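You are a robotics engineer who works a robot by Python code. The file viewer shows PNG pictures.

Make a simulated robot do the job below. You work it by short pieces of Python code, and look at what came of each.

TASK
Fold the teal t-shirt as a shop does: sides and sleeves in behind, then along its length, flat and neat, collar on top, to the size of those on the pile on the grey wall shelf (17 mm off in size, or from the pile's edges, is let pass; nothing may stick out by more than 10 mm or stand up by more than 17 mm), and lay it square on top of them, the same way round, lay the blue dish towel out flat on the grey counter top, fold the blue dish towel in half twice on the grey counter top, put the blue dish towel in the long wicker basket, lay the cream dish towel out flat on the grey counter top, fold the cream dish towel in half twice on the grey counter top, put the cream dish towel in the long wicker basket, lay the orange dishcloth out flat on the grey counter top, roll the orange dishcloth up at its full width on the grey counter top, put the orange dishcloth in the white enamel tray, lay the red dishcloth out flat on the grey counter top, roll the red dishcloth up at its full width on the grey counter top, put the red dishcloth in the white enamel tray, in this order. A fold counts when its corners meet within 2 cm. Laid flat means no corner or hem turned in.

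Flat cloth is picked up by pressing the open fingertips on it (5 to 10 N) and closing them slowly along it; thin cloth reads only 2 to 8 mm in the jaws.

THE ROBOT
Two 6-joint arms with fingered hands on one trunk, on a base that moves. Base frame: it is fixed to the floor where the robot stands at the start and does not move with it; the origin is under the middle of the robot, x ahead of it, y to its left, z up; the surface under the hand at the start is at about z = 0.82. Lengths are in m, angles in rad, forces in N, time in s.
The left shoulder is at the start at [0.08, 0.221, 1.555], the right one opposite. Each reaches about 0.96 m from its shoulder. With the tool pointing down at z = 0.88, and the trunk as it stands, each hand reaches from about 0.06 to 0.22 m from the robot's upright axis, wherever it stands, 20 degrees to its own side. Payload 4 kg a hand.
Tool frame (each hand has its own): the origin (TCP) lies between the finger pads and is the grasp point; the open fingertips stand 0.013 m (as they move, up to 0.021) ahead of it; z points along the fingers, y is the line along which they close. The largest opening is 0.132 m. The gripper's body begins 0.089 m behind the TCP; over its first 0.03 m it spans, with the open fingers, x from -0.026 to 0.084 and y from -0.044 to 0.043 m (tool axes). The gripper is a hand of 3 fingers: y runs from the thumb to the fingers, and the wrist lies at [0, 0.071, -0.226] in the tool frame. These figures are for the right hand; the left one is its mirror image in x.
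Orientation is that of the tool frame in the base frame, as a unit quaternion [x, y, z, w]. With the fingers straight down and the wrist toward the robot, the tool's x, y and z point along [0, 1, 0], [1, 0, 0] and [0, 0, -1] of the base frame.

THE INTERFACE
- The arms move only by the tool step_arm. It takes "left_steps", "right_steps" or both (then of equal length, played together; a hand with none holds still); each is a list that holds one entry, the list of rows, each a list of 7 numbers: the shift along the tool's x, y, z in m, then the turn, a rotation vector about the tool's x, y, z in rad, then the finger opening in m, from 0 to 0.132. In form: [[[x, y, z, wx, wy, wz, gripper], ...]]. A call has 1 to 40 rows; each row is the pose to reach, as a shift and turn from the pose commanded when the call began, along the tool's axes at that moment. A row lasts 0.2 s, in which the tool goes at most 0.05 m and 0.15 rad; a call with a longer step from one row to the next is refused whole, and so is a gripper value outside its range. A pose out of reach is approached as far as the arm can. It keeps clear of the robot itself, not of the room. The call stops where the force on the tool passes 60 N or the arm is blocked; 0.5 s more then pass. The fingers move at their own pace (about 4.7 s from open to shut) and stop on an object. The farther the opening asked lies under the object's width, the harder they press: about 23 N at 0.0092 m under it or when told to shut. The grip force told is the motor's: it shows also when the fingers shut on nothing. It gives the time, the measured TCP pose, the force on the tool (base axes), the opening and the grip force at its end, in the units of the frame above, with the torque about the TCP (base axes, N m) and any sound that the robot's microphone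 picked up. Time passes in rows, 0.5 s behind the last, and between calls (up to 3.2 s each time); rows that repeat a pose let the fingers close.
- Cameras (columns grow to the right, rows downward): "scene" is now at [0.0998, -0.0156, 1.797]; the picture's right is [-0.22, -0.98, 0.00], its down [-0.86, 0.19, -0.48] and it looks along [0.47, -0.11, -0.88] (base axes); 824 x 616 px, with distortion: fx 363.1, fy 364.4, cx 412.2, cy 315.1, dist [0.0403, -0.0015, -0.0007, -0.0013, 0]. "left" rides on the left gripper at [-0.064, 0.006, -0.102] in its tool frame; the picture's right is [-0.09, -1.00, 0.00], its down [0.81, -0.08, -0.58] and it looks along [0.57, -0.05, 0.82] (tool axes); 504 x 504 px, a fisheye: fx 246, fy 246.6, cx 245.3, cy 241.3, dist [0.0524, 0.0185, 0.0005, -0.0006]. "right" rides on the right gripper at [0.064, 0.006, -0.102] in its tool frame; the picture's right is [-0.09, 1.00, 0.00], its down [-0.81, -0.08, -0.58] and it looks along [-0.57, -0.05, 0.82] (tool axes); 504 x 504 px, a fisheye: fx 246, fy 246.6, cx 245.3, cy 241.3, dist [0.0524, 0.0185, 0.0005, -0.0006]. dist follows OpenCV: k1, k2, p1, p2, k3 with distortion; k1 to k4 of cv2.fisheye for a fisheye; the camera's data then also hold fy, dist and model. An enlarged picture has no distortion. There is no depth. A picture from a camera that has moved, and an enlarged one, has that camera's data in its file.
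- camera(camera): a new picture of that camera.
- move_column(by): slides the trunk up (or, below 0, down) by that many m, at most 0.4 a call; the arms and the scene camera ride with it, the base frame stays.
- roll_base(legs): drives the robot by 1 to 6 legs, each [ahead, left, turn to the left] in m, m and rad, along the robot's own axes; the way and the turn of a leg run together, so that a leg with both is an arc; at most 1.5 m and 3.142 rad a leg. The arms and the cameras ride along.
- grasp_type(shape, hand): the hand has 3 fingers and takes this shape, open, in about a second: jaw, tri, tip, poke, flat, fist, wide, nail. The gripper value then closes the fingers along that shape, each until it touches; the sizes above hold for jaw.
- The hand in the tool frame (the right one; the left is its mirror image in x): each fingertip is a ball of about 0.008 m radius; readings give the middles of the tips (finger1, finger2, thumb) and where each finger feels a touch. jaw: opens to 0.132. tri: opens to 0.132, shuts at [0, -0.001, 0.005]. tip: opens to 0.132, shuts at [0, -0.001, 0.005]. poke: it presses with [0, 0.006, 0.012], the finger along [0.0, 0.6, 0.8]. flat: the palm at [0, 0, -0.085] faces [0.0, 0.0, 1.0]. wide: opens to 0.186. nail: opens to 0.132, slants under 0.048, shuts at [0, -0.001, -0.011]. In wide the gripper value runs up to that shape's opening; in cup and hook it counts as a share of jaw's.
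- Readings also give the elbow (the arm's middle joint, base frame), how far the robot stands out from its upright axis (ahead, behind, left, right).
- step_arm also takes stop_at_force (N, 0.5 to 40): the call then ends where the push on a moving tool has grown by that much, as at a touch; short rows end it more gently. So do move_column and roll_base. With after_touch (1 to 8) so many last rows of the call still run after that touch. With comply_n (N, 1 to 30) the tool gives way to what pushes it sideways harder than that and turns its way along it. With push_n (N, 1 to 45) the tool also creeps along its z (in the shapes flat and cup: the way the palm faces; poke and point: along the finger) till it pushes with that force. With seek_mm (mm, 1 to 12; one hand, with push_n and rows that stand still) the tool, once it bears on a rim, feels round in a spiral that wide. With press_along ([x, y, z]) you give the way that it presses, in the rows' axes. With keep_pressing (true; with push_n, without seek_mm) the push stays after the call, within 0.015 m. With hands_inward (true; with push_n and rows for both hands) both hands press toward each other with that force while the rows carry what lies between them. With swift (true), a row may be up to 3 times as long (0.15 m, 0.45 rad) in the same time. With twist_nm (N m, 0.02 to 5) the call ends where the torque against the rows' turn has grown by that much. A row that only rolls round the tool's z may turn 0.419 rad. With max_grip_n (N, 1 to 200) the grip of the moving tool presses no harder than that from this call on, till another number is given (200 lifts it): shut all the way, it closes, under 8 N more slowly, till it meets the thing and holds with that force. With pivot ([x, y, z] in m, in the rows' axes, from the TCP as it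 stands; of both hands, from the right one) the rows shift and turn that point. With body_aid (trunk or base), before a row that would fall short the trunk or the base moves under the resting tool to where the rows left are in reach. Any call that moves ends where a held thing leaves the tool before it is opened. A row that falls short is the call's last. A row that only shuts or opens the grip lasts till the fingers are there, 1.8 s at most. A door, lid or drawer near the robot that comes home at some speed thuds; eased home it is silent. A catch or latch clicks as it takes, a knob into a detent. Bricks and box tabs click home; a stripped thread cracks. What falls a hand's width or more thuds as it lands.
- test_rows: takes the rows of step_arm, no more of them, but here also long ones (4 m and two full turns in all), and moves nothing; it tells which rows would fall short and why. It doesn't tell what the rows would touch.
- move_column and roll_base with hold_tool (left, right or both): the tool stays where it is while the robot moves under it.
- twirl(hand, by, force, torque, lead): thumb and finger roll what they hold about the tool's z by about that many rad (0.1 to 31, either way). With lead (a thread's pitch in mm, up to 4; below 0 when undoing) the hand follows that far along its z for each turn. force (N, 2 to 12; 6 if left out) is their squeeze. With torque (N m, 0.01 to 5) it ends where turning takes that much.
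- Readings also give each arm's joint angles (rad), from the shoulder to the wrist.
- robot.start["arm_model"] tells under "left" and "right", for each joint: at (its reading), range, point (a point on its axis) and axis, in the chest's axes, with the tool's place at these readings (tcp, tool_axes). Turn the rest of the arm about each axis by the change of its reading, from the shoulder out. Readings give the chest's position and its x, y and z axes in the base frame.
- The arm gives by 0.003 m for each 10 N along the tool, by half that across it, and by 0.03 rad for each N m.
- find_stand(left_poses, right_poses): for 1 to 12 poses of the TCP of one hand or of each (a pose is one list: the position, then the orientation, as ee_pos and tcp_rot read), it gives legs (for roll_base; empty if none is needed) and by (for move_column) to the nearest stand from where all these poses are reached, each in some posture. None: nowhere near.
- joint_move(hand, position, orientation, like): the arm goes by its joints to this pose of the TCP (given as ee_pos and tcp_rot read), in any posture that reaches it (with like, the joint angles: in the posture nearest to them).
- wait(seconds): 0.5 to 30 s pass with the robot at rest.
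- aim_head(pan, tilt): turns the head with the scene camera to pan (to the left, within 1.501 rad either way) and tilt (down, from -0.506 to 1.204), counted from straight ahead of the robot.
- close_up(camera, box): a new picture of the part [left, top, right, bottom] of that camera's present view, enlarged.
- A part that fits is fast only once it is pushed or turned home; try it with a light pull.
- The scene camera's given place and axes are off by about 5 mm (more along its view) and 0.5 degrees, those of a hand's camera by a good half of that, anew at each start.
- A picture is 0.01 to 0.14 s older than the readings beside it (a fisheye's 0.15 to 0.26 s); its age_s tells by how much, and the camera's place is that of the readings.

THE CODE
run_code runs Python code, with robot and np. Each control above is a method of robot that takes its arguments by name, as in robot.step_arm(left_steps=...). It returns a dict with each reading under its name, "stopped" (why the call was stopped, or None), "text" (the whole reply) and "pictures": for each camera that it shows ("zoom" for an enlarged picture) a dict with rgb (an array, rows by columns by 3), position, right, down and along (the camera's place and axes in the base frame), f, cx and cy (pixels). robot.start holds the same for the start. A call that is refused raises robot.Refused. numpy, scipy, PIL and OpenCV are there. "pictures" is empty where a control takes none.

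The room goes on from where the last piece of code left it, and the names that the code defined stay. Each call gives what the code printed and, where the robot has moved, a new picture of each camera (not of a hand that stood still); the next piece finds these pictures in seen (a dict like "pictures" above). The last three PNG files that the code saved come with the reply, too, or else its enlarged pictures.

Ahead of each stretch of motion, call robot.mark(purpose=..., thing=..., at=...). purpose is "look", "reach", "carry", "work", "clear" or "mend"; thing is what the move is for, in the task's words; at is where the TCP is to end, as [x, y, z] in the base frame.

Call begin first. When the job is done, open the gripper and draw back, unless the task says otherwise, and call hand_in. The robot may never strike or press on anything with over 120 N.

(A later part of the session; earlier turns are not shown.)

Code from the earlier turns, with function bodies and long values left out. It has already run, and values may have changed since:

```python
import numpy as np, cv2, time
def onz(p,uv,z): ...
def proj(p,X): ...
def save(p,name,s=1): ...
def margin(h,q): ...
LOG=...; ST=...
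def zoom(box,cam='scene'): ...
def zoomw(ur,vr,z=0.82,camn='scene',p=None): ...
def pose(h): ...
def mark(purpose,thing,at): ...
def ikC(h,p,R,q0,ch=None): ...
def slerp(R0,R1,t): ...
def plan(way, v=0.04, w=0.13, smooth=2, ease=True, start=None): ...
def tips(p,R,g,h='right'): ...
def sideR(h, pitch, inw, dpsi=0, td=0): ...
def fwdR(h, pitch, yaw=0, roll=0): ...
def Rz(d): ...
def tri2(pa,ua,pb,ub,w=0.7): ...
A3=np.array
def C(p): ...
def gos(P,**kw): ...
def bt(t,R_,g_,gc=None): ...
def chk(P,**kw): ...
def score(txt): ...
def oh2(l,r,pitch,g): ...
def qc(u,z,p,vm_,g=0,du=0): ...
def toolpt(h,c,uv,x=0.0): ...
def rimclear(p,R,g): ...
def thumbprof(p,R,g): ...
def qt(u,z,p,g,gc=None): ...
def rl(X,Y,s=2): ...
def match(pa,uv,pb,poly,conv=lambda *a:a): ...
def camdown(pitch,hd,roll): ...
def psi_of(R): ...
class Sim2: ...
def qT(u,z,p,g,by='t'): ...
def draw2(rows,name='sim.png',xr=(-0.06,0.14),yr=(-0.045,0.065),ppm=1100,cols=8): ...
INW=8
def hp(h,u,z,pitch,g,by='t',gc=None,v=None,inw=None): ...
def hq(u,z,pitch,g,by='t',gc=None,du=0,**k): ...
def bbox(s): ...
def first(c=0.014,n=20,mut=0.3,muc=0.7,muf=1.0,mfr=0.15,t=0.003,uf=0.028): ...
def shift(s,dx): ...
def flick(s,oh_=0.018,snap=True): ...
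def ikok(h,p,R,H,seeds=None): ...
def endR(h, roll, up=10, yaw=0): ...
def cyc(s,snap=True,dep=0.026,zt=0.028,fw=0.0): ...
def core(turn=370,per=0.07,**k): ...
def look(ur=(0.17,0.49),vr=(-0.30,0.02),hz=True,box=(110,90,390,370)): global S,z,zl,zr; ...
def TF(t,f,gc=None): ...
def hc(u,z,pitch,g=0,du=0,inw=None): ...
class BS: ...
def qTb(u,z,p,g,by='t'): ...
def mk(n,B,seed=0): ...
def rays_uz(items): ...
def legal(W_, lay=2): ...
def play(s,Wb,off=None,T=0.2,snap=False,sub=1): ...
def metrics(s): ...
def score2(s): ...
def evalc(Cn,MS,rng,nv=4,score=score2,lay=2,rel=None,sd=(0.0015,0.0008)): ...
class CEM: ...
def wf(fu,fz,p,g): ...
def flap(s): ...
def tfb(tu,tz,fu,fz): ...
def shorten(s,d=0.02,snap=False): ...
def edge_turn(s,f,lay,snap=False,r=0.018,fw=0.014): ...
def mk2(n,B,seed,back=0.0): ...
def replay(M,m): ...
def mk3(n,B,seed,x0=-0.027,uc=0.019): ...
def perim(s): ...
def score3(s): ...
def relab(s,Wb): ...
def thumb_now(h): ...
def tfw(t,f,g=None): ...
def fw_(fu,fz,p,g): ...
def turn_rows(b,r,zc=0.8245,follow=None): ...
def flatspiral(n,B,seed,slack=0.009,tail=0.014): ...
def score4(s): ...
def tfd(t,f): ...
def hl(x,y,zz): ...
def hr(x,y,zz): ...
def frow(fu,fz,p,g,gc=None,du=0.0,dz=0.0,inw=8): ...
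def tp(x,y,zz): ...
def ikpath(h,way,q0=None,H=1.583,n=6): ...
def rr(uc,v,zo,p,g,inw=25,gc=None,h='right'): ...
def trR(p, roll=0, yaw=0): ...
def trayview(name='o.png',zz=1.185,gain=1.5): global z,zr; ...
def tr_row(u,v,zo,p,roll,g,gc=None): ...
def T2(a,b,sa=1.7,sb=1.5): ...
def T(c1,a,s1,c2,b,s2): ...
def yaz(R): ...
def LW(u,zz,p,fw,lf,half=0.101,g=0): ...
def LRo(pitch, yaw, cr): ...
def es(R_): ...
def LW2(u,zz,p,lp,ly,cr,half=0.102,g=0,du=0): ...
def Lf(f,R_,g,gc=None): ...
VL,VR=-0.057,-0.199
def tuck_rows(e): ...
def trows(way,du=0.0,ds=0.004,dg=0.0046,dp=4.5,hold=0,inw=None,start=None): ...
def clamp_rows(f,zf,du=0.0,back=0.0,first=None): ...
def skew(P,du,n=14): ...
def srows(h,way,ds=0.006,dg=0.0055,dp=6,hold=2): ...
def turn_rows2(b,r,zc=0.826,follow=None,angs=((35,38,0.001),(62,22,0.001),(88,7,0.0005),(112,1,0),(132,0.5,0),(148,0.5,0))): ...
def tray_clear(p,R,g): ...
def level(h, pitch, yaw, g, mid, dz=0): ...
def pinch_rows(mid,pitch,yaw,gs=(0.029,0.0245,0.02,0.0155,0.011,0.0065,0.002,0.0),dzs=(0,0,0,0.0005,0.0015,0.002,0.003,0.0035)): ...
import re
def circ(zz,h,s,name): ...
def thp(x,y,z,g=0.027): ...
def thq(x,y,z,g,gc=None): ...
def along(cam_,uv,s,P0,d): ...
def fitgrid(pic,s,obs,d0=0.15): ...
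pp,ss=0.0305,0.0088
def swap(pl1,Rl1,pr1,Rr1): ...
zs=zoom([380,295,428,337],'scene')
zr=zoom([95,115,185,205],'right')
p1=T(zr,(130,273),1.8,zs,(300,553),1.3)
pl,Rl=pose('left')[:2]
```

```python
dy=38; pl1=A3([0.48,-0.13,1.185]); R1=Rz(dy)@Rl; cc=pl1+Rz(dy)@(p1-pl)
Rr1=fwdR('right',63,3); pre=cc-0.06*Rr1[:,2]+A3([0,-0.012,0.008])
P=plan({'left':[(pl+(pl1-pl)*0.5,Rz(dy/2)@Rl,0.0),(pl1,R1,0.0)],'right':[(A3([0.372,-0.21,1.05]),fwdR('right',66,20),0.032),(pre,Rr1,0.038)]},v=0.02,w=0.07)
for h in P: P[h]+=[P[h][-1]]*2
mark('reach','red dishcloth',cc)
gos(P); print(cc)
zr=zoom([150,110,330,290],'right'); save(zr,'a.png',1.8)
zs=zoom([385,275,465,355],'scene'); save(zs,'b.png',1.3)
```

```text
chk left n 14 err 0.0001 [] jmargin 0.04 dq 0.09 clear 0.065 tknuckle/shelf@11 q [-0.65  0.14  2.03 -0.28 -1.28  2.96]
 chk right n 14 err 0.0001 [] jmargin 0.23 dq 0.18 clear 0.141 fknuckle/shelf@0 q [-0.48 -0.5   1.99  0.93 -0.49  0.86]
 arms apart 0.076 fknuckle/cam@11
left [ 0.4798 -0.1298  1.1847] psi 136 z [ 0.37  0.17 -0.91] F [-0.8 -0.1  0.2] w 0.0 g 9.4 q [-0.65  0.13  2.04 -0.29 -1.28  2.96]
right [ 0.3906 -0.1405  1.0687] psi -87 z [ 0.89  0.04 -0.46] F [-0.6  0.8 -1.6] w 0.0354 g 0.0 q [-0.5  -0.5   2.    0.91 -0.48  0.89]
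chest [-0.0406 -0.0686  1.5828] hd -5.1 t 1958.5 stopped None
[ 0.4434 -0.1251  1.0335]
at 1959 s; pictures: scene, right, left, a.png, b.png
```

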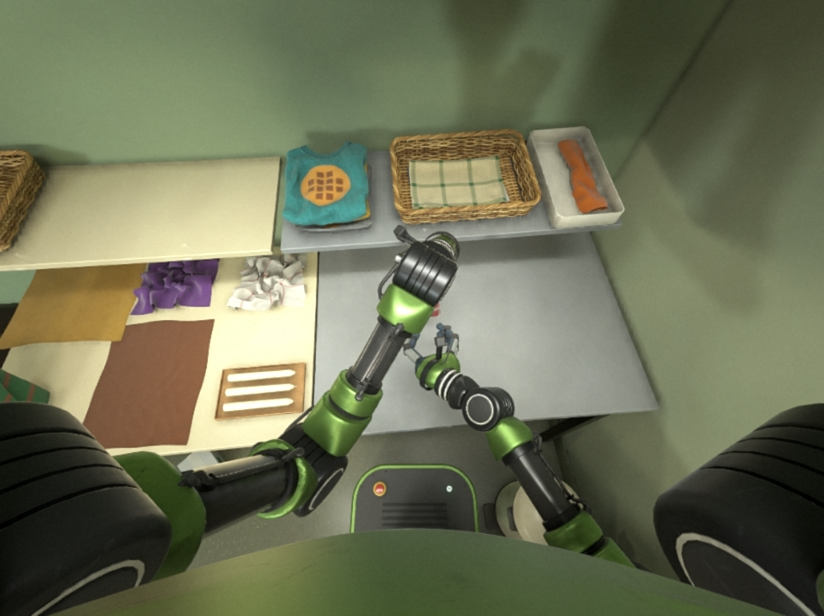

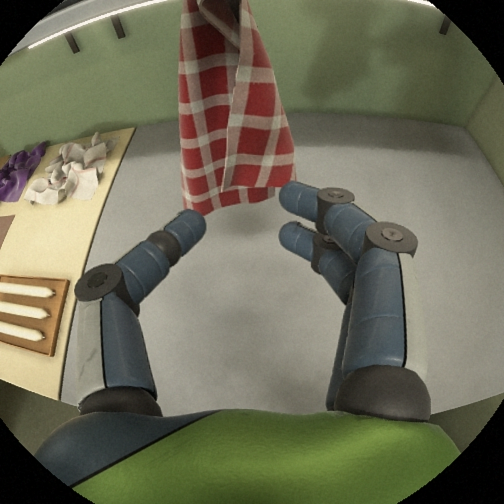

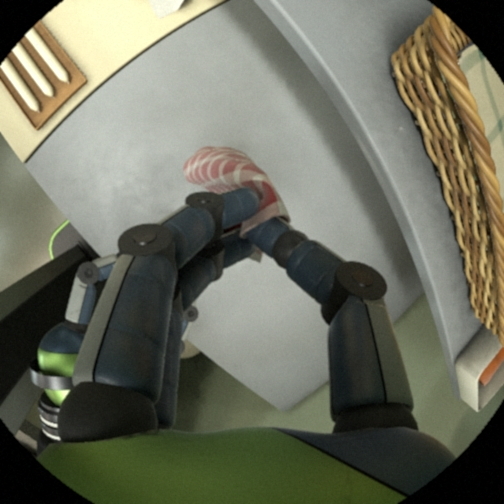

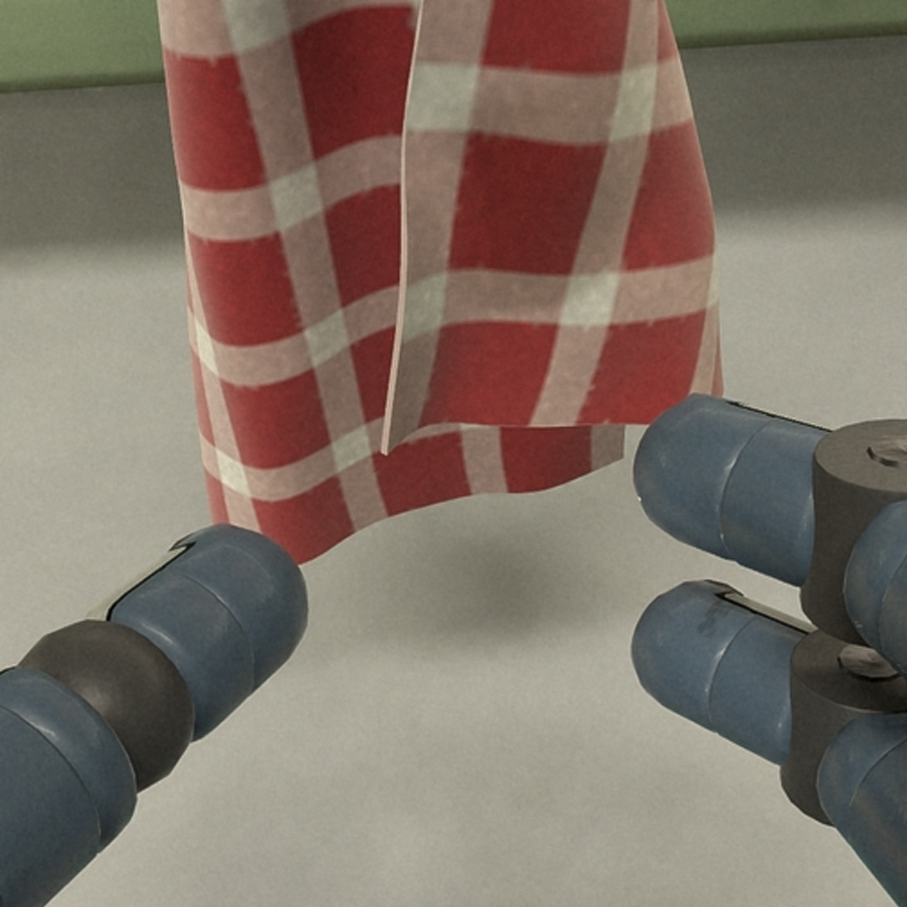

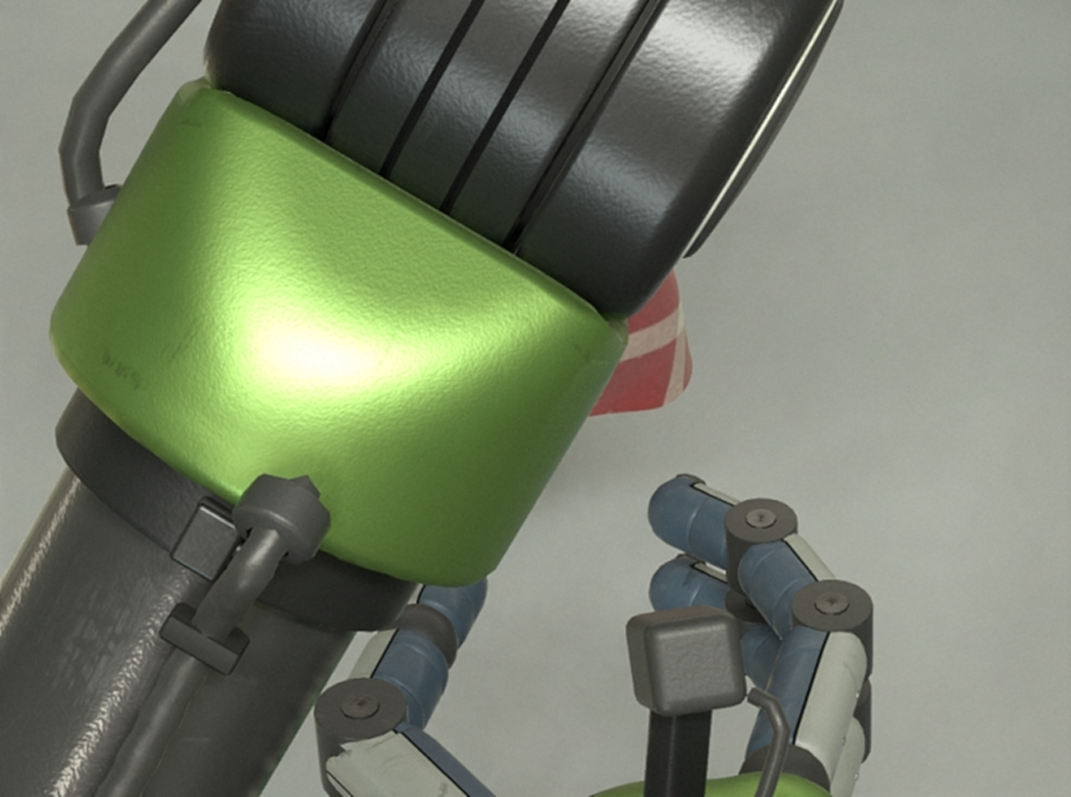

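```python
pr,Rr=pose('right')[:2]
print(A3(proj(zr,cc))*1.8)
X=A3(onz(zr,(385/1.8,455/1.8),1.0335)); print(X,(Rr.T@(X-pr)).round(4))
q_=0.0215
obs=[((0,0),(385,455)),((0,q_),(397,345)),((0,q_+ss),(402,285)),((ss,0),(417,429)),((ss,q_),(441,324)),((ss,q_+ss),(447,272)),((pp,0),(530,425)),((pp+ss,0),(577,425)),((pp,q_),(559,326)),((pp+ss,q_),(610,326)),((pp,q_+ss),(571,276)),((pp+ss,q_+ss),(622,273)),((0,q_+pp),(405,129)),((ss,q_+pp),(469,131)),((pp,q_+pp),(608,145))]
FX=fitgrid(zr,1.8,obs)
for (g,uv),X in zip(obs,FX): print(np.round(g,3),X.round(4),(Rr.T@(X-pr)).round(4))
obs2=[((0,0),(358,531)),((ss,0),(387,518)),((pp,0),(471,495)),((pp+ss,0),(506,492)),((0,q_),(339,472)),((ss,q_),(372,454)),((0,q_+ss),(327,441)),((0,q_+pp),(310,368)),((ss,q_+pp),(349,346)),((-pp+ss,q_),(249,496)),((-pp+ss,q_+ss),(243,468))]
for (g,uv),X in zip(obs2,fitgrid(zr,1.8,obs2)): print('inner',np.round(g,3),X.round(4),(Rr.T@(X-pr)).round(4))
```

```text
[401.8591 443.2185]
[ 0.4411 -0.1224  1.0335] [-0.008  -0.0157  0.0617]
[0 0] [ 0.4435 -0.1219  1.0306] [-0.0095 -0.0162  0.0652]
[0.    0.022] [ 0.4476 -0.1267  1.0509] [ 0.0104 -0.0111  0.0594]
[0.   0.03] [ 0.4557 -0.1277  1.0548] [ 0.0175 -0.0097  0.0648]
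[0.009 0.   ] [ 0.4507 -0.1266  1.0281] [-0.0085 -0.0111  0.0725]
[0.009 0.022] [ 0.4538 -0.1329  1.0485] [ 0.0109 -0.0047  0.0657]
[0.009 0.03 ] [ 0.4551 -0.1348  1.0573] [ 0.0193 -0.0027  0.0628]
[0.03 0.  ] [ 0.4568 -0.1455  1.0205] [-0.0129  0.008   0.0807]
[0.039 0.   ] [ 0.4589 -0.1538  1.0174] [-0.0149  0.0164  0.0835]
[0.03  0.022] [ 0.4598 -0.151   1.0407] [0.0063 0.0137 0.0739]
[0.039 0.022] [ 0.462  -0.1593  1.0379] [0.0046 0.0221 0.0767]
[0.03 0.03] [ 0.4629 -0.1531  1.048 ] [0.0142 0.0159 0.0733]
[0.039 0.03 ] [ 0.4656 -0.1612  1.0455] [0.013  0.0242 0.0764]
[0.    0.052] [ 0.4691 -0.1299  1.0708] [ 0.0378 -0.0069  0.0694]
[0.009 0.052] [ 0.4693 -0.139   1.0696] [0.0367 0.0021 0.0696]
[0.03  0.052] [ 0.4736 -0.159   1.0626] [0.0319 0.0224 0.0759]
inner [0 0] [ 0.4811 -0.1017  0.9562] [-0.0582 -0.0346  0.1333]
inner [0.009 0.   ] [ 0.4848 -0.1086  0.9559] [-0.0569 -0.0276  0.1364]
inner [0.03 0.  ] [ 0.4914 -0.1289  0.9548] [-0.0553 -0.007   0.142 ]
inner [0.039 0.   ] [ 0.4937 -0.1373  0.9523] [-0.0567  0.0016  0.1448]
inner [0.    0.022] [ 0.4822 -0.1012  0.9777] [-0.0385 -0.035   0.1245]
inner [0.009 0.022] [ 0.487  -0.1084  0.9775] [-0.0367 -0.0276  0.1287]
inner [0.   0.03] [ 0.4837 -0.1002  0.9867] [-0.0298 -0.0359  0.1219]
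inner [0.    0.052] [ 0.4864 -0.1006  1.0063] [-0.0111 -0.0354  0.1152]
inner [0.009 0.052] [ 0.4903 -0.1087  1.0078] [-0.0082 -0.0272  0.1178]
inner [-0.022  0.022] [ 0.4788 -0.0802  0.9749] [-0.0421 -0.0561  0.1236]
inner [-0.022  0.03 ] [ 0.4802 -0.081   0.9832] [-0.0341 -0.0553  0.1211]
at 1959 s; pictures: none, as the robot has not moved
```

```python
th=pr+Rr@A3(ST['right_fingertips'][2]); print(th)
Rr2=fwdR('right',60,-14)
rows=plan({'right':[bt([0.43,-0.108,1.052],slerp(Rr,Rr2,0.65),0.039),bt([0.463,-0.112,1.041],Rr2,0.040)]},v=0.011,w=0.035)
print(chk(rows))
gos(rows)
zrA=zr
zr=zoom([150,130,330,310],'right'); circ(zr,'right',1.8,'a.png')
```

```text
[ 0.3931 -0.1127  1.0669]
 chk right n 11 err 0.0001 [] jmargin 0.58 dq 0.15 clear 0.138 tknuckle/shelf@10 q [-0.62 -0.3   1.81 -0.01 -0.34  1.93]
 arms apart 0.025 fknuckle/cam@10

 chk right n 11 err 0.0001 [] jmargin 0.58 dq 0.15 clear 0.138 tknuckle/shelf@10 q [-0.62 -0.3   1.81 -0.01 -0.34  1.93]
 arms apart 0.025 fknuckle/cam@10
left [ 0.4799 -0.1296  1.1847] psi 136 z [ 0.37  0.17 -0.91] F [-0.9 -0.1  0.2] w 0.0 g 9.0 q [-0.65  0.13  2.05 -0.29 -1.28  2.96]
right [ 0.4528 -0.1387  1.0432] psi -104 z [ 0.84 -0.21 -0.5 ] F [-1.5  1.3 -2.5] w 0.0374 g 0.1 q [-0.63 -0.3   1.82 -0.03 -0.33  1.95]
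chest [-0.0401 -0.0686  1.5828] hd -5.1 t 1961.7 stopped None
at 1962 s; pictures: scene, right, a.png
```

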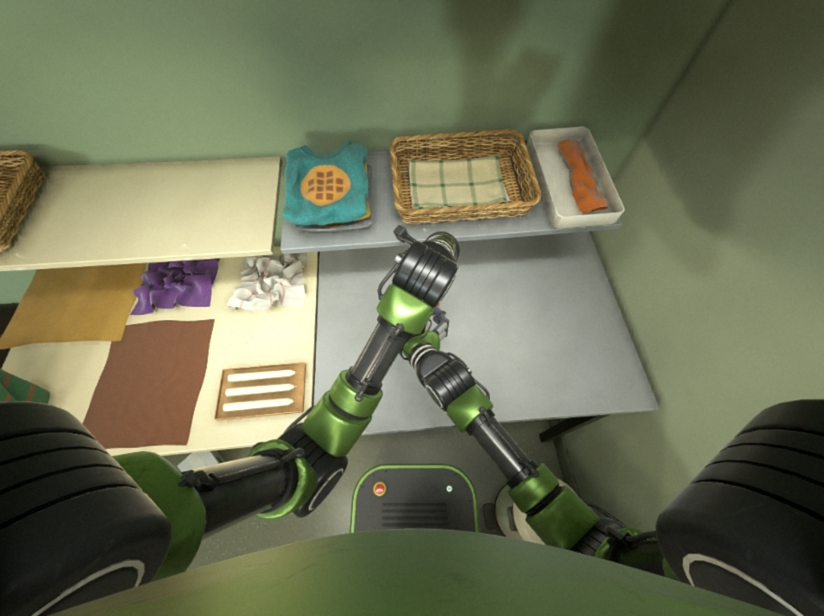

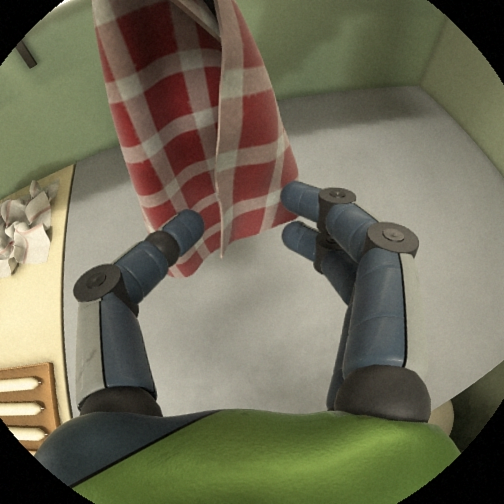

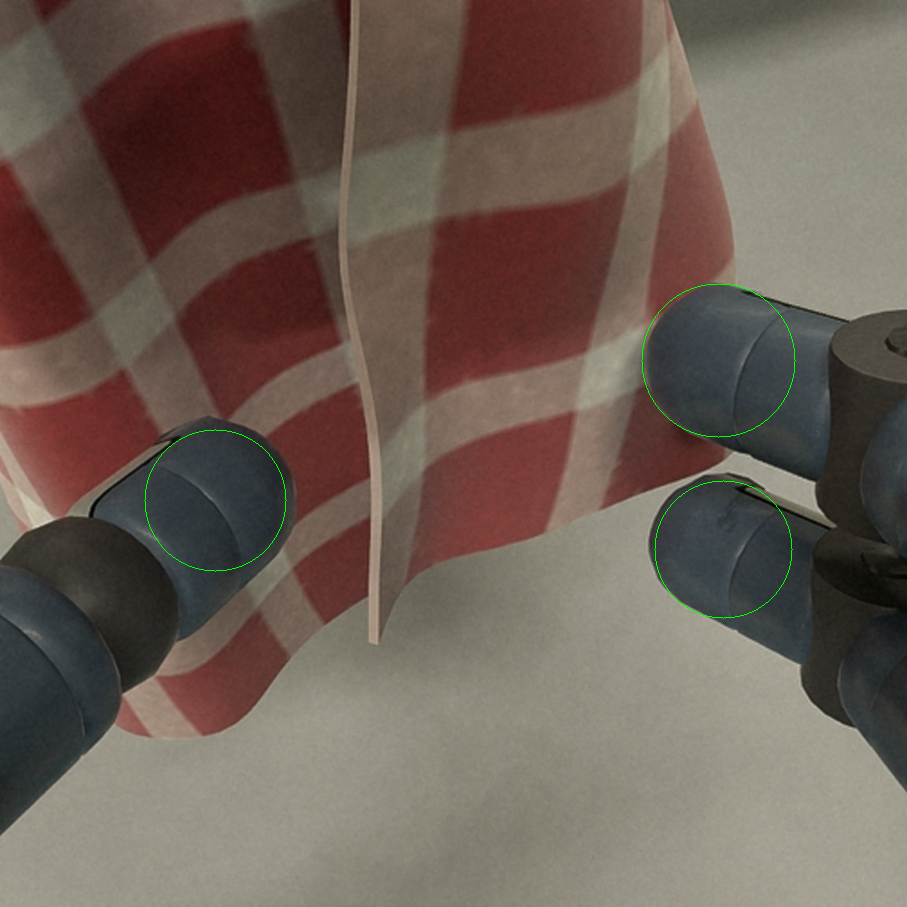

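```python
pr,Rr=pose('right')[:2]
for n,a,b in [('c',(375,642),(385,455)),('s lo',(377,520),(397,345)),('b1',(407,582),(417,429)),('in',(424,468),(441,324)),('b2',(548,531),(530,425)),('b3',(602,509),(577,425)),('w2',(576,412),(559,326)),('s2',(347,250),(405,129))]:
    r=tri2(zr,(a[0]/1.8,a[1]/1.8),zrA,(b[0]/1.8,b[1]/1.8)); X=A3(r[0]); print(n,X.round(4),round(r[1],4),(Rr.T@(X-pr)).round(4))
print(ST['right_fingertips'])
```

```text
c [ 0.4485 -0.1227  1.0254] 0.0029 [-0.0195 -0.0144  0.0019]
s lo [ 0.4521 -0.1277  1.0473] 0.0027 [ 0.0019 -0.0105 -0.0049]
b1 [ 0.4553 -0.1282  1.0241] 0.0035 [-0.0166 -0.0108  0.0094]
in [ 0.457  -0.1341  1.0463] 0.0024 [ 0.0041 -0.0055  0.001 ]
b2 [ 0.458  -0.1473  1.0207] 0.0031 [-0.016   0.0072  0.0174]
b3 [ 0.4606 -0.1556  1.0171] 0.0029 [-0.0169  0.0146  0.023 ]
w2 [ 0.4619 -0.1526  1.0401] 0.0027 [0.0034 0.0114 0.012 ]
s2 [ 0.459  -0.1326  1.0789] 0.0019 [ 0.0332 -0.0074 -0.0139]
[[0.0116, 0.0267, 0.0064], [-0.0122, 0.0279, 0.0059], [0.0009, -0.0287, 0.004]]
at 1962 s; pictures: none, as the robot has not moved
```

```python
off=[(-0.001,0,0.004),(-0.002,0,0.007),(-0.002,-0.0005,0.008)]+[(-0.002,-0.001,0.008)]*7
gs=[0.034,0.030,0.025,0.020,0.015,0.010,0.005,0.0,0.0,0.0]
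rows=[(pr+Rr@A3(o),Rr,g) for o,g in zip(off,gs)]
gos({'right':rows},max_grip_n=9)
zr=zoom([170,140,330,300],'right'); save(zr,'a.png',1.8)
```

```text
chk right n 10 err 0.0001 [] jmargin 0.77 dq 0.05 clear 0.137 tknuckle/shelf@2 q [-0.61 -0.28  1.78  0.03 -0.32  1.89]
 arms apart 0.026 fknuckle/cam@0
left [ 0.4801 -0.1295  1.1847] psi 136 z [ 0.37  0.17 -0.91] F [-0.9  0.2  0.3] w 0.0 g 9.0 q [-0.65  0.13  2.04 -0.29 -1.28  2.96]
right [ 0.4584 -0.139   1.0373] psi -104 z [ 0.84 -0.21 -0.5 ] F [-1.1  1.4 -1.6] w 0.0066 g 9.5 q [-0.61 -0.29  1.79  0.   -0.32  1.92]
chest [-0.0399 -0.0684  1.5828] hd -5.1 t 1965.1 stopped None
at 1965 s; pictures: scene, right, a.png
```

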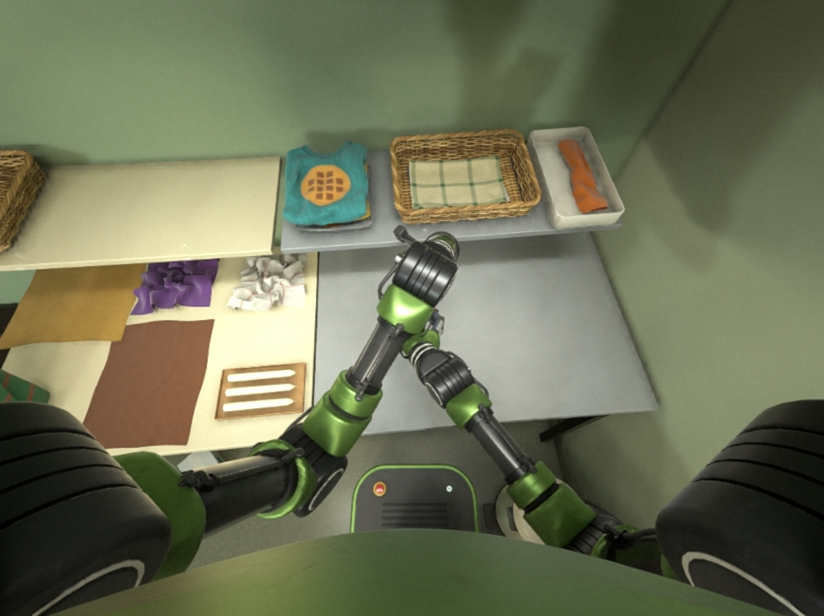

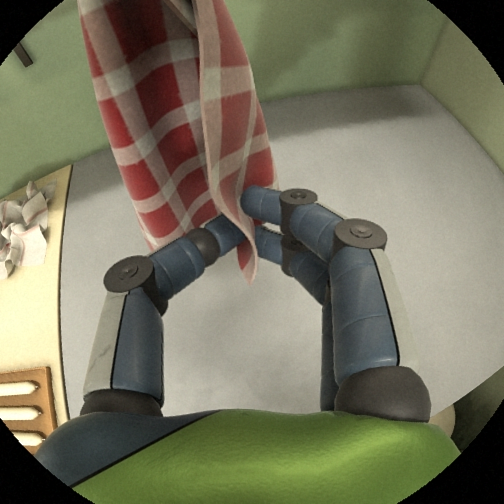

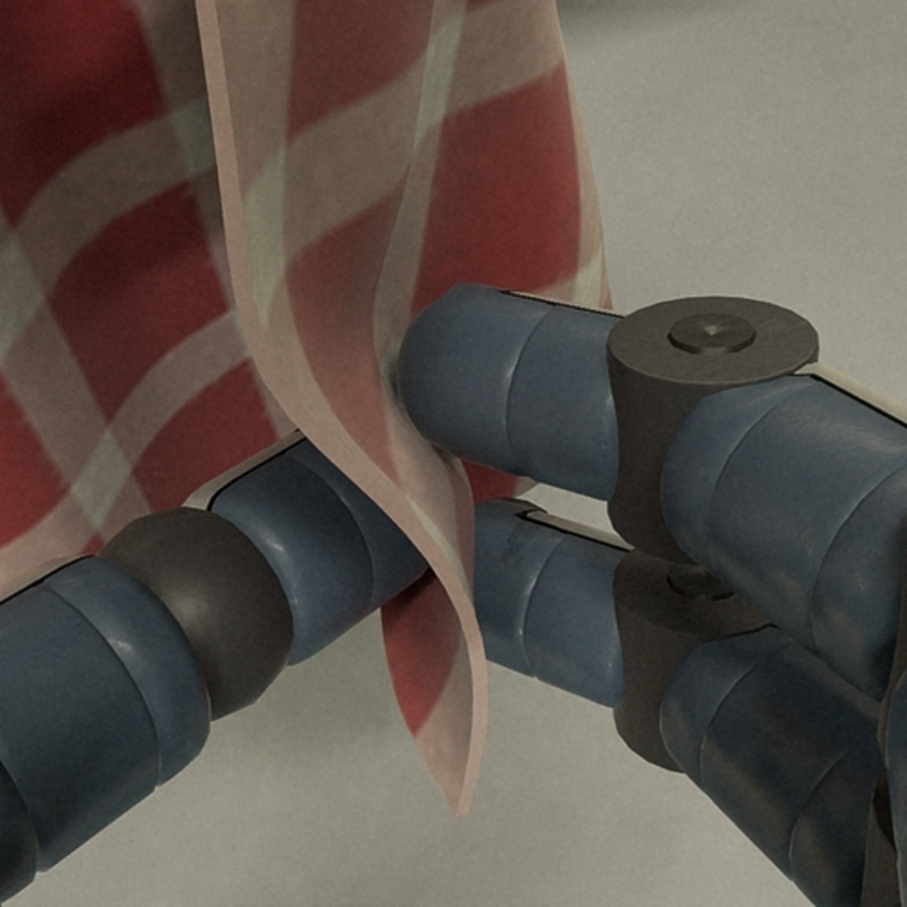

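```python
pl,Rl=pose('left')[:2]; pr,Rr=pose('right')[:2]
Rl1=sideR('left',55,10); Rr1=sideR('right',55,10)
pl1=A3([0.472,-0.043,1.10]); pr1=A3([0.472,-0.227,1.10])
d0=pr-pl; d1=pr1-pl1; m0=(pr+pl)/2; m1=(pr1+pl1)/2; u0=d0/np.linalg.norm(d0); u1=d1/np.linalg.norm(d1); om=np.arccos(u0@u1)
wl=[];wr=[]
for s,sl,sr,L in ((0.2,0.2,0.08,0.155),(0.42,0.42,0.25,0.163),(0.65,0.65,0.5,0.172),(0.85,0.85,0.8,0.179),(1.0,1,1,0.184)):
    u=(np.sin((1-s)*om)*u0+np.sin(s*om)*u1)/np.sin(om); m=m0+(m1-m0)*s+A3([0,0,0.012])*np.sin(np.pi*s)
    wl.append((m-u*L/2,slerp(Rl,Rl1,sl),0.0)); wr.append((m+u*L/2,slerp(Rr,Rr1,sr),0.0))
P=plan({'left':wl,'right':wr},v=0.02,w=0.11)
s=chk(P); print(s)
if s.count('[]')==2 and float(re.findall(r'apart (-?[\d.]+)',s)[0])>0.012:
    mark('work','red dishcloth',pr1); gos(P)
    zs=zoomw((0.40,0.56),(-0.28,0.01),1.03,'scene'); save(zs,'a.png',1.3)
```

```text
chk left n 25 err 0.0001 [] jmargin 0.08 dq 0.12 clear 0.065 tknuckle/shelf@0 q [-0.41 -0.16  2.07 -0.   -1.63  0.37]
 chk right n 25 err 0.0001 [] jmargin 0.36 dq 0.11 clear 0.077 fknuckle/shelf@24 q [-0.18 -0.15  2.06  0.11 -1.65 -0.02]
 arms apart 0.029 fknuckle/cam@0

 chk left n 25 err 0.0001 [] jmargin 0.08 dq 0.12 clear 0.065 tknuckle/shelf@0 q [-0.41 -0.16  2.07 -0.   -1.63  0.37]
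 chk right n 25 err 0.0001 [] jmargin 0.36 dq 0.11 clear 0.077 fknuckle/shelf@24 q [-0.18 -0.15  2.06  0.11 -1.65 -0.02]
 arms apart 0.029 fknuckle/cam@0
left [ 0.4717 -0.0432  1.0994] psi 0 z [ 0.81 -0.17 -0.56] F [-0.6 -0.6  0.7] w 0.0 g 8.8 q [-0.41 -0.17  2.08 -0.   -1.62  0.37]
right [ 0.4724 -0.2267  1.1004] psi -0 z [ 0.8   0.17 -0.57] F [-0.4  1.  -0.6] w 0.0058 g 9.1 q [-0.18 -0.16  2.07  0.11 -1.66 -0.01]
chest [-0.0401 -0.068   1.5828] hd -5.1 t 1971.5 stopped None
at 1972 s; pictures: scene, right, left, a.png
```

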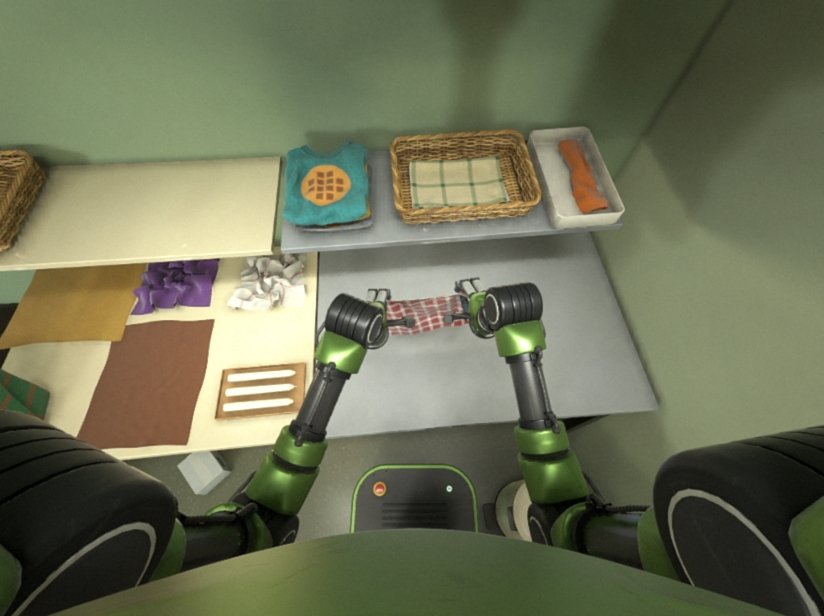

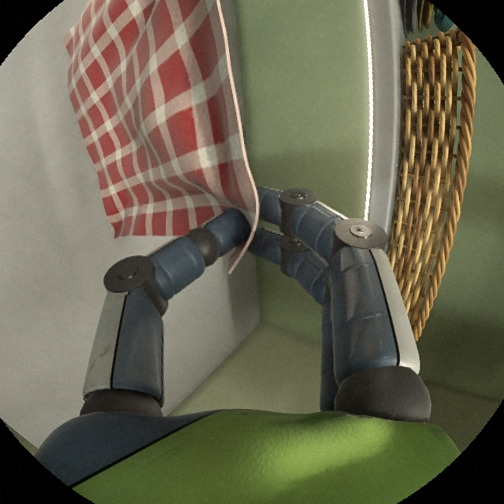

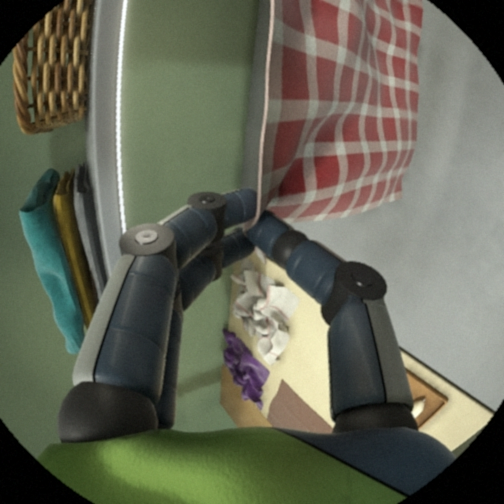

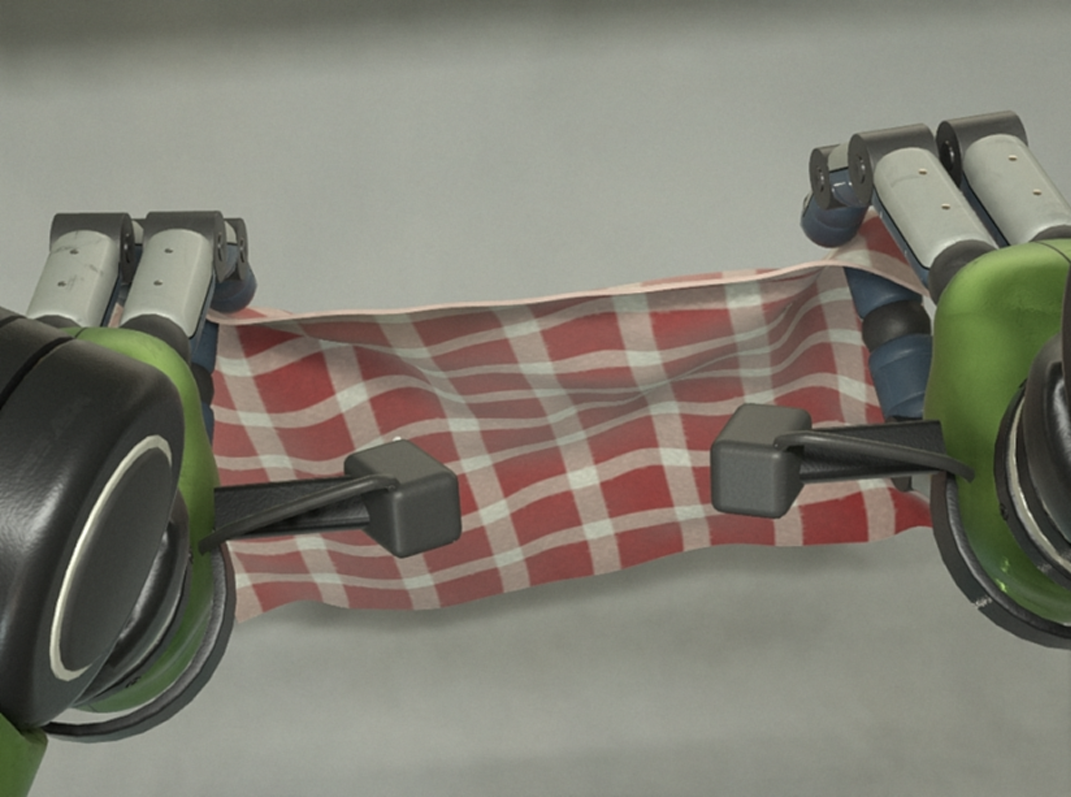

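```python
path=[(0.505,1.06,53),(0.503,1.03,50),(0.455,1.005,48),(0.40,0.96,46),(0.34,0.903,43),(0.295,0.862,40),(0.273,0.845,38)]
wl=[];wr=[]
for i,(u,zz,p) in enumerate(path):
    s=i/(len(path)-1); du=0.011*s; dz=-0.006*np.sin(np.pi*min(1,s*1.0))
    wl.append((A3([u,-0.135+0.0935,zz]),sideR('left',p,10-s),0.0)); wr.append((A3([u+du,-0.135-0.0935,zz+dz]),sideR('right',p,10-s),0.0))
P=plan({'left':wl,'right':wr},v=0.018)
mark('work','red dishcloth',wr[-1][0])
gos(P)
zs=zoomw((0.20,0.52),(-0.30,0.03),0.82,'scene'); save(zs,'a.png',1.3)
```

```text
chk left n 24 err 0.0001 [] jmargin 0.39 dq 0.06 clear 0.004 tknuckle/counter@23 q [-0.75 -0.38  1.59  0.12 -1.15  0.7 ]
 chk right n 24 err 0.0001 [] jmargin 0.36 dq 0.06 clear 0.003 tknuckle/counter@23 q [-0.25 -0.41  1.61  0.13 -1.22  0.02]
 arms apart 0.047 cam/cam@0
left [ 0.2736 -0.0413  0.8447] psi -0 z [ 0.61 -0.16 -0.78] F [-0.2 -0.6 -0.1] w 0.0 g 9.0 q [-0.75 -0.38  1.59  0.12 -1.15  0.69]
right [ 0.2849 -0.2285  0.8443] psi 0 z [ 0.61  0.16 -0.78] F [0.5 1.5 0.1] w 0.0058 g 8.7 q [-0.25 -0.42  1.61  0.13 -1.22  0.01]
chest [-0.0415 -0.0678  1.5828] hd -5.1 t 1978.4 stopped None
at 1979 s; pictures: scene, right, left, a.png
```

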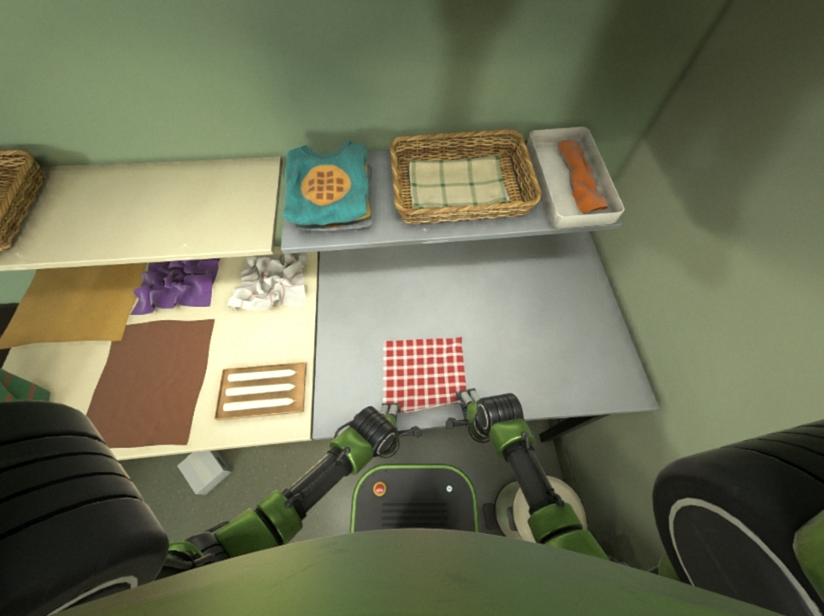

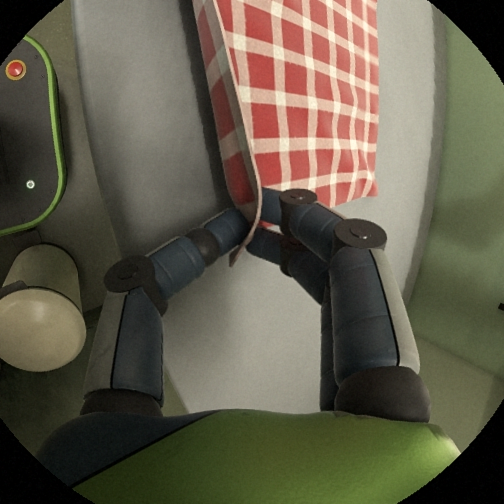

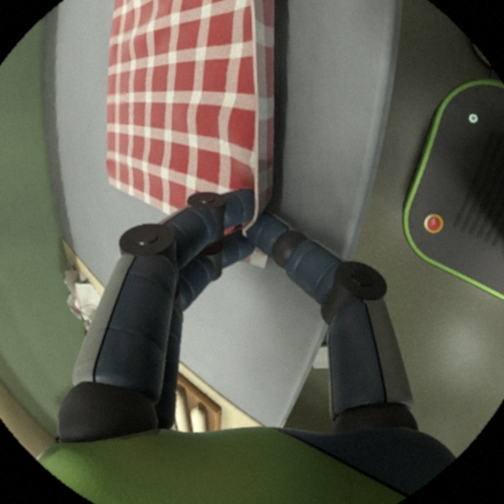

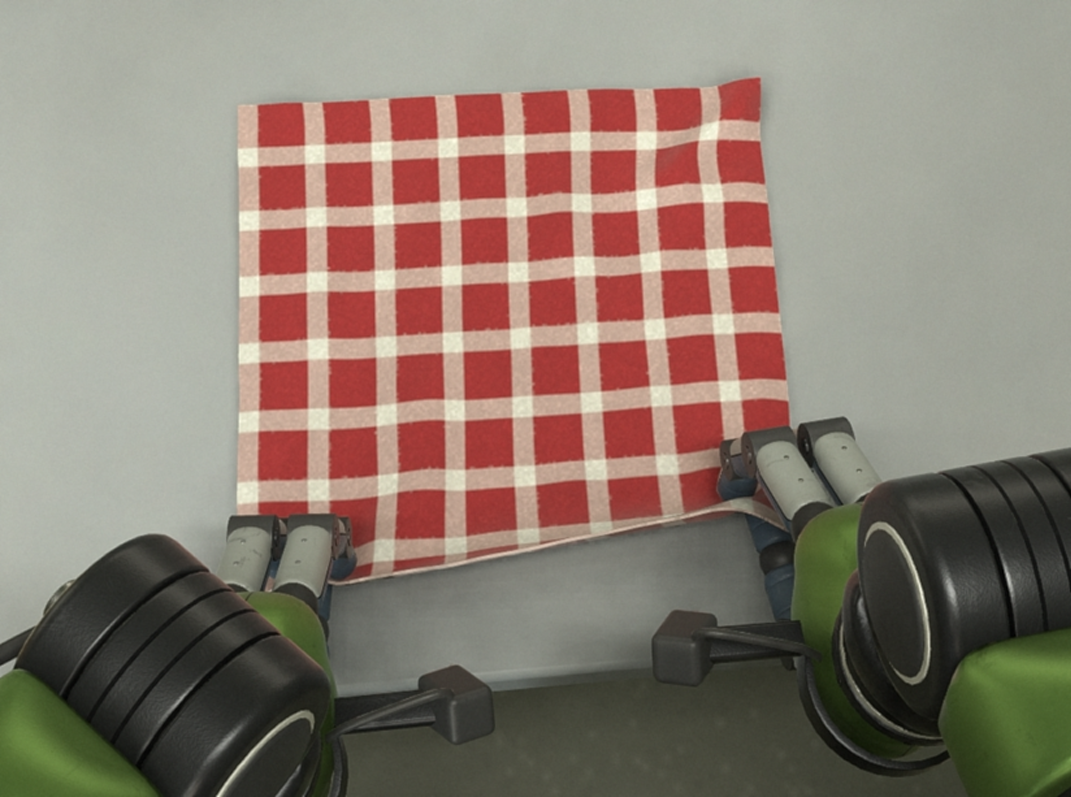

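```python
for n,uv in dict(farL=(238,105),farR=(760,78),farM=(520,93),s1L=(238,168),s2L=(238,231),s6L=(237,502),s6M=(527,485),s5R=(787,399),s5L=(238,434)).items():
    print(n,np.round(A3(onz(zs,(uv[0]/1.3,uv[1]/1.3),0.822))+A3([-0.004,0.003,0]),4))
print(VL,VR,INW)
```

```text
farL [ 0.4874 -0.0226  0.822 ]
farR [ 0.4796 -0.259   0.822 ]
farM [ 0.4819 -0.1499  0.822 ]
s1L [ 0.4569 -0.021   0.822 ]
s2L [ 0.4273 -0.0195  0.822 ]
s6L [ 0.3078 -0.0129  0.822 ]
s6M [ 0.3042 -0.134   0.822 ]
s5R [ 0.331 -0.248  0.822]
s5L [ 0.3365 -0.0148  0.822 ]
-0.057 -0.199 8
at 1979 s; pictures: none, as the robot has not moved
```

```python
P={}
for h,sg,dU in (('left',1,-0.008),('right',-1,0.0)):
    p,R=pose(h)[:2]; t=tips(p,R,0.0)[2]+A3([dU,0,0])
    rows=[(p+A3([dU/2,0,0]),R,0.0),(p+A3([dU,0,0]),R,0.0),(p+A3([dU,0,0]),R,0.014),bt(t+A3([-0.001,0,0]),R,0.014),bt(t+A3([-0.004,0,0]),R,0.019),bt(t+A3([-0.009,0,0]),R,0.024)]
    e=A3([0.203,-0.131+sg*0.080,0.836]); Re=sideR(h,36,8); t1=t+A3([-0.009,0,0])
    for s,g in ((0.13,0.028),(0.28,0.032),(0.45,0.032),(0.62,0.032),(0.8,0.032),(0.93,0.032),(1.0,0.032)):
        X=t1+(e-t1)*s; X[1]=t1[1]+(e[1]-t1[1])*max(0,(s-0.55)/0.45)
        rows.append(bt(X,slerp(R,Re,s),g))
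    P[h]=rows
mark('clear','red dishcloth',P['right'][-1][0])
gos(P)
look(ur=(0.19,0.51),vr=(-0.29,0.02))
```

```text
chk left n 13 err 0.0001 [] jmargin 0.72 dq 0.05 clear 0.006 tknuckle/counter@0 q [-0.97 -0.43  1.66  0.13 -1.18  0.93]
 chk right n 13 err 0.0001 [] jmargin 0.61 dq 0.07 clear -0.000 tknuckle/counter@2 q [-0.46 -0.54  1.72  0.14 -1.21  0.24]
 arms apart 0.016 cam/cam@12
left [ 0.2218 -0.0508  0.8543] psi -0 z [ 0.58 -0.14 -0.8 ] F [-0.2 -0.4  0.1] w 0.0309 g 0.0 q [-0.98 -0.43  1.66  0.13 -1.17  0.94]
right [ 0.2209 -0.2124  0.8532] psi 0 z [ 0.58  0.14 -0.8 ] F [ 0.5  1.3 -0.2] w 0.0307 g 0.1 q [-0.47 -0.55  1.72  0.13 -1.21  0.24]
chest [-0.0419 -0.0678  1.5828] hd -5.1 t 1983.8 stopped None
left [[0.2451, -0.0396, 0.8631], [0.2431, -0.0634, 0.8658], [0.2039, -0.0513, 0.8364]]
right [[0.2422, -0.1997, 0.8646], [0.2442, -0.2235, 0.862], [0.203, -0.2119, 0.8353]]
at 1984 s; pictures: scene, right, left, o.png, h.png
```

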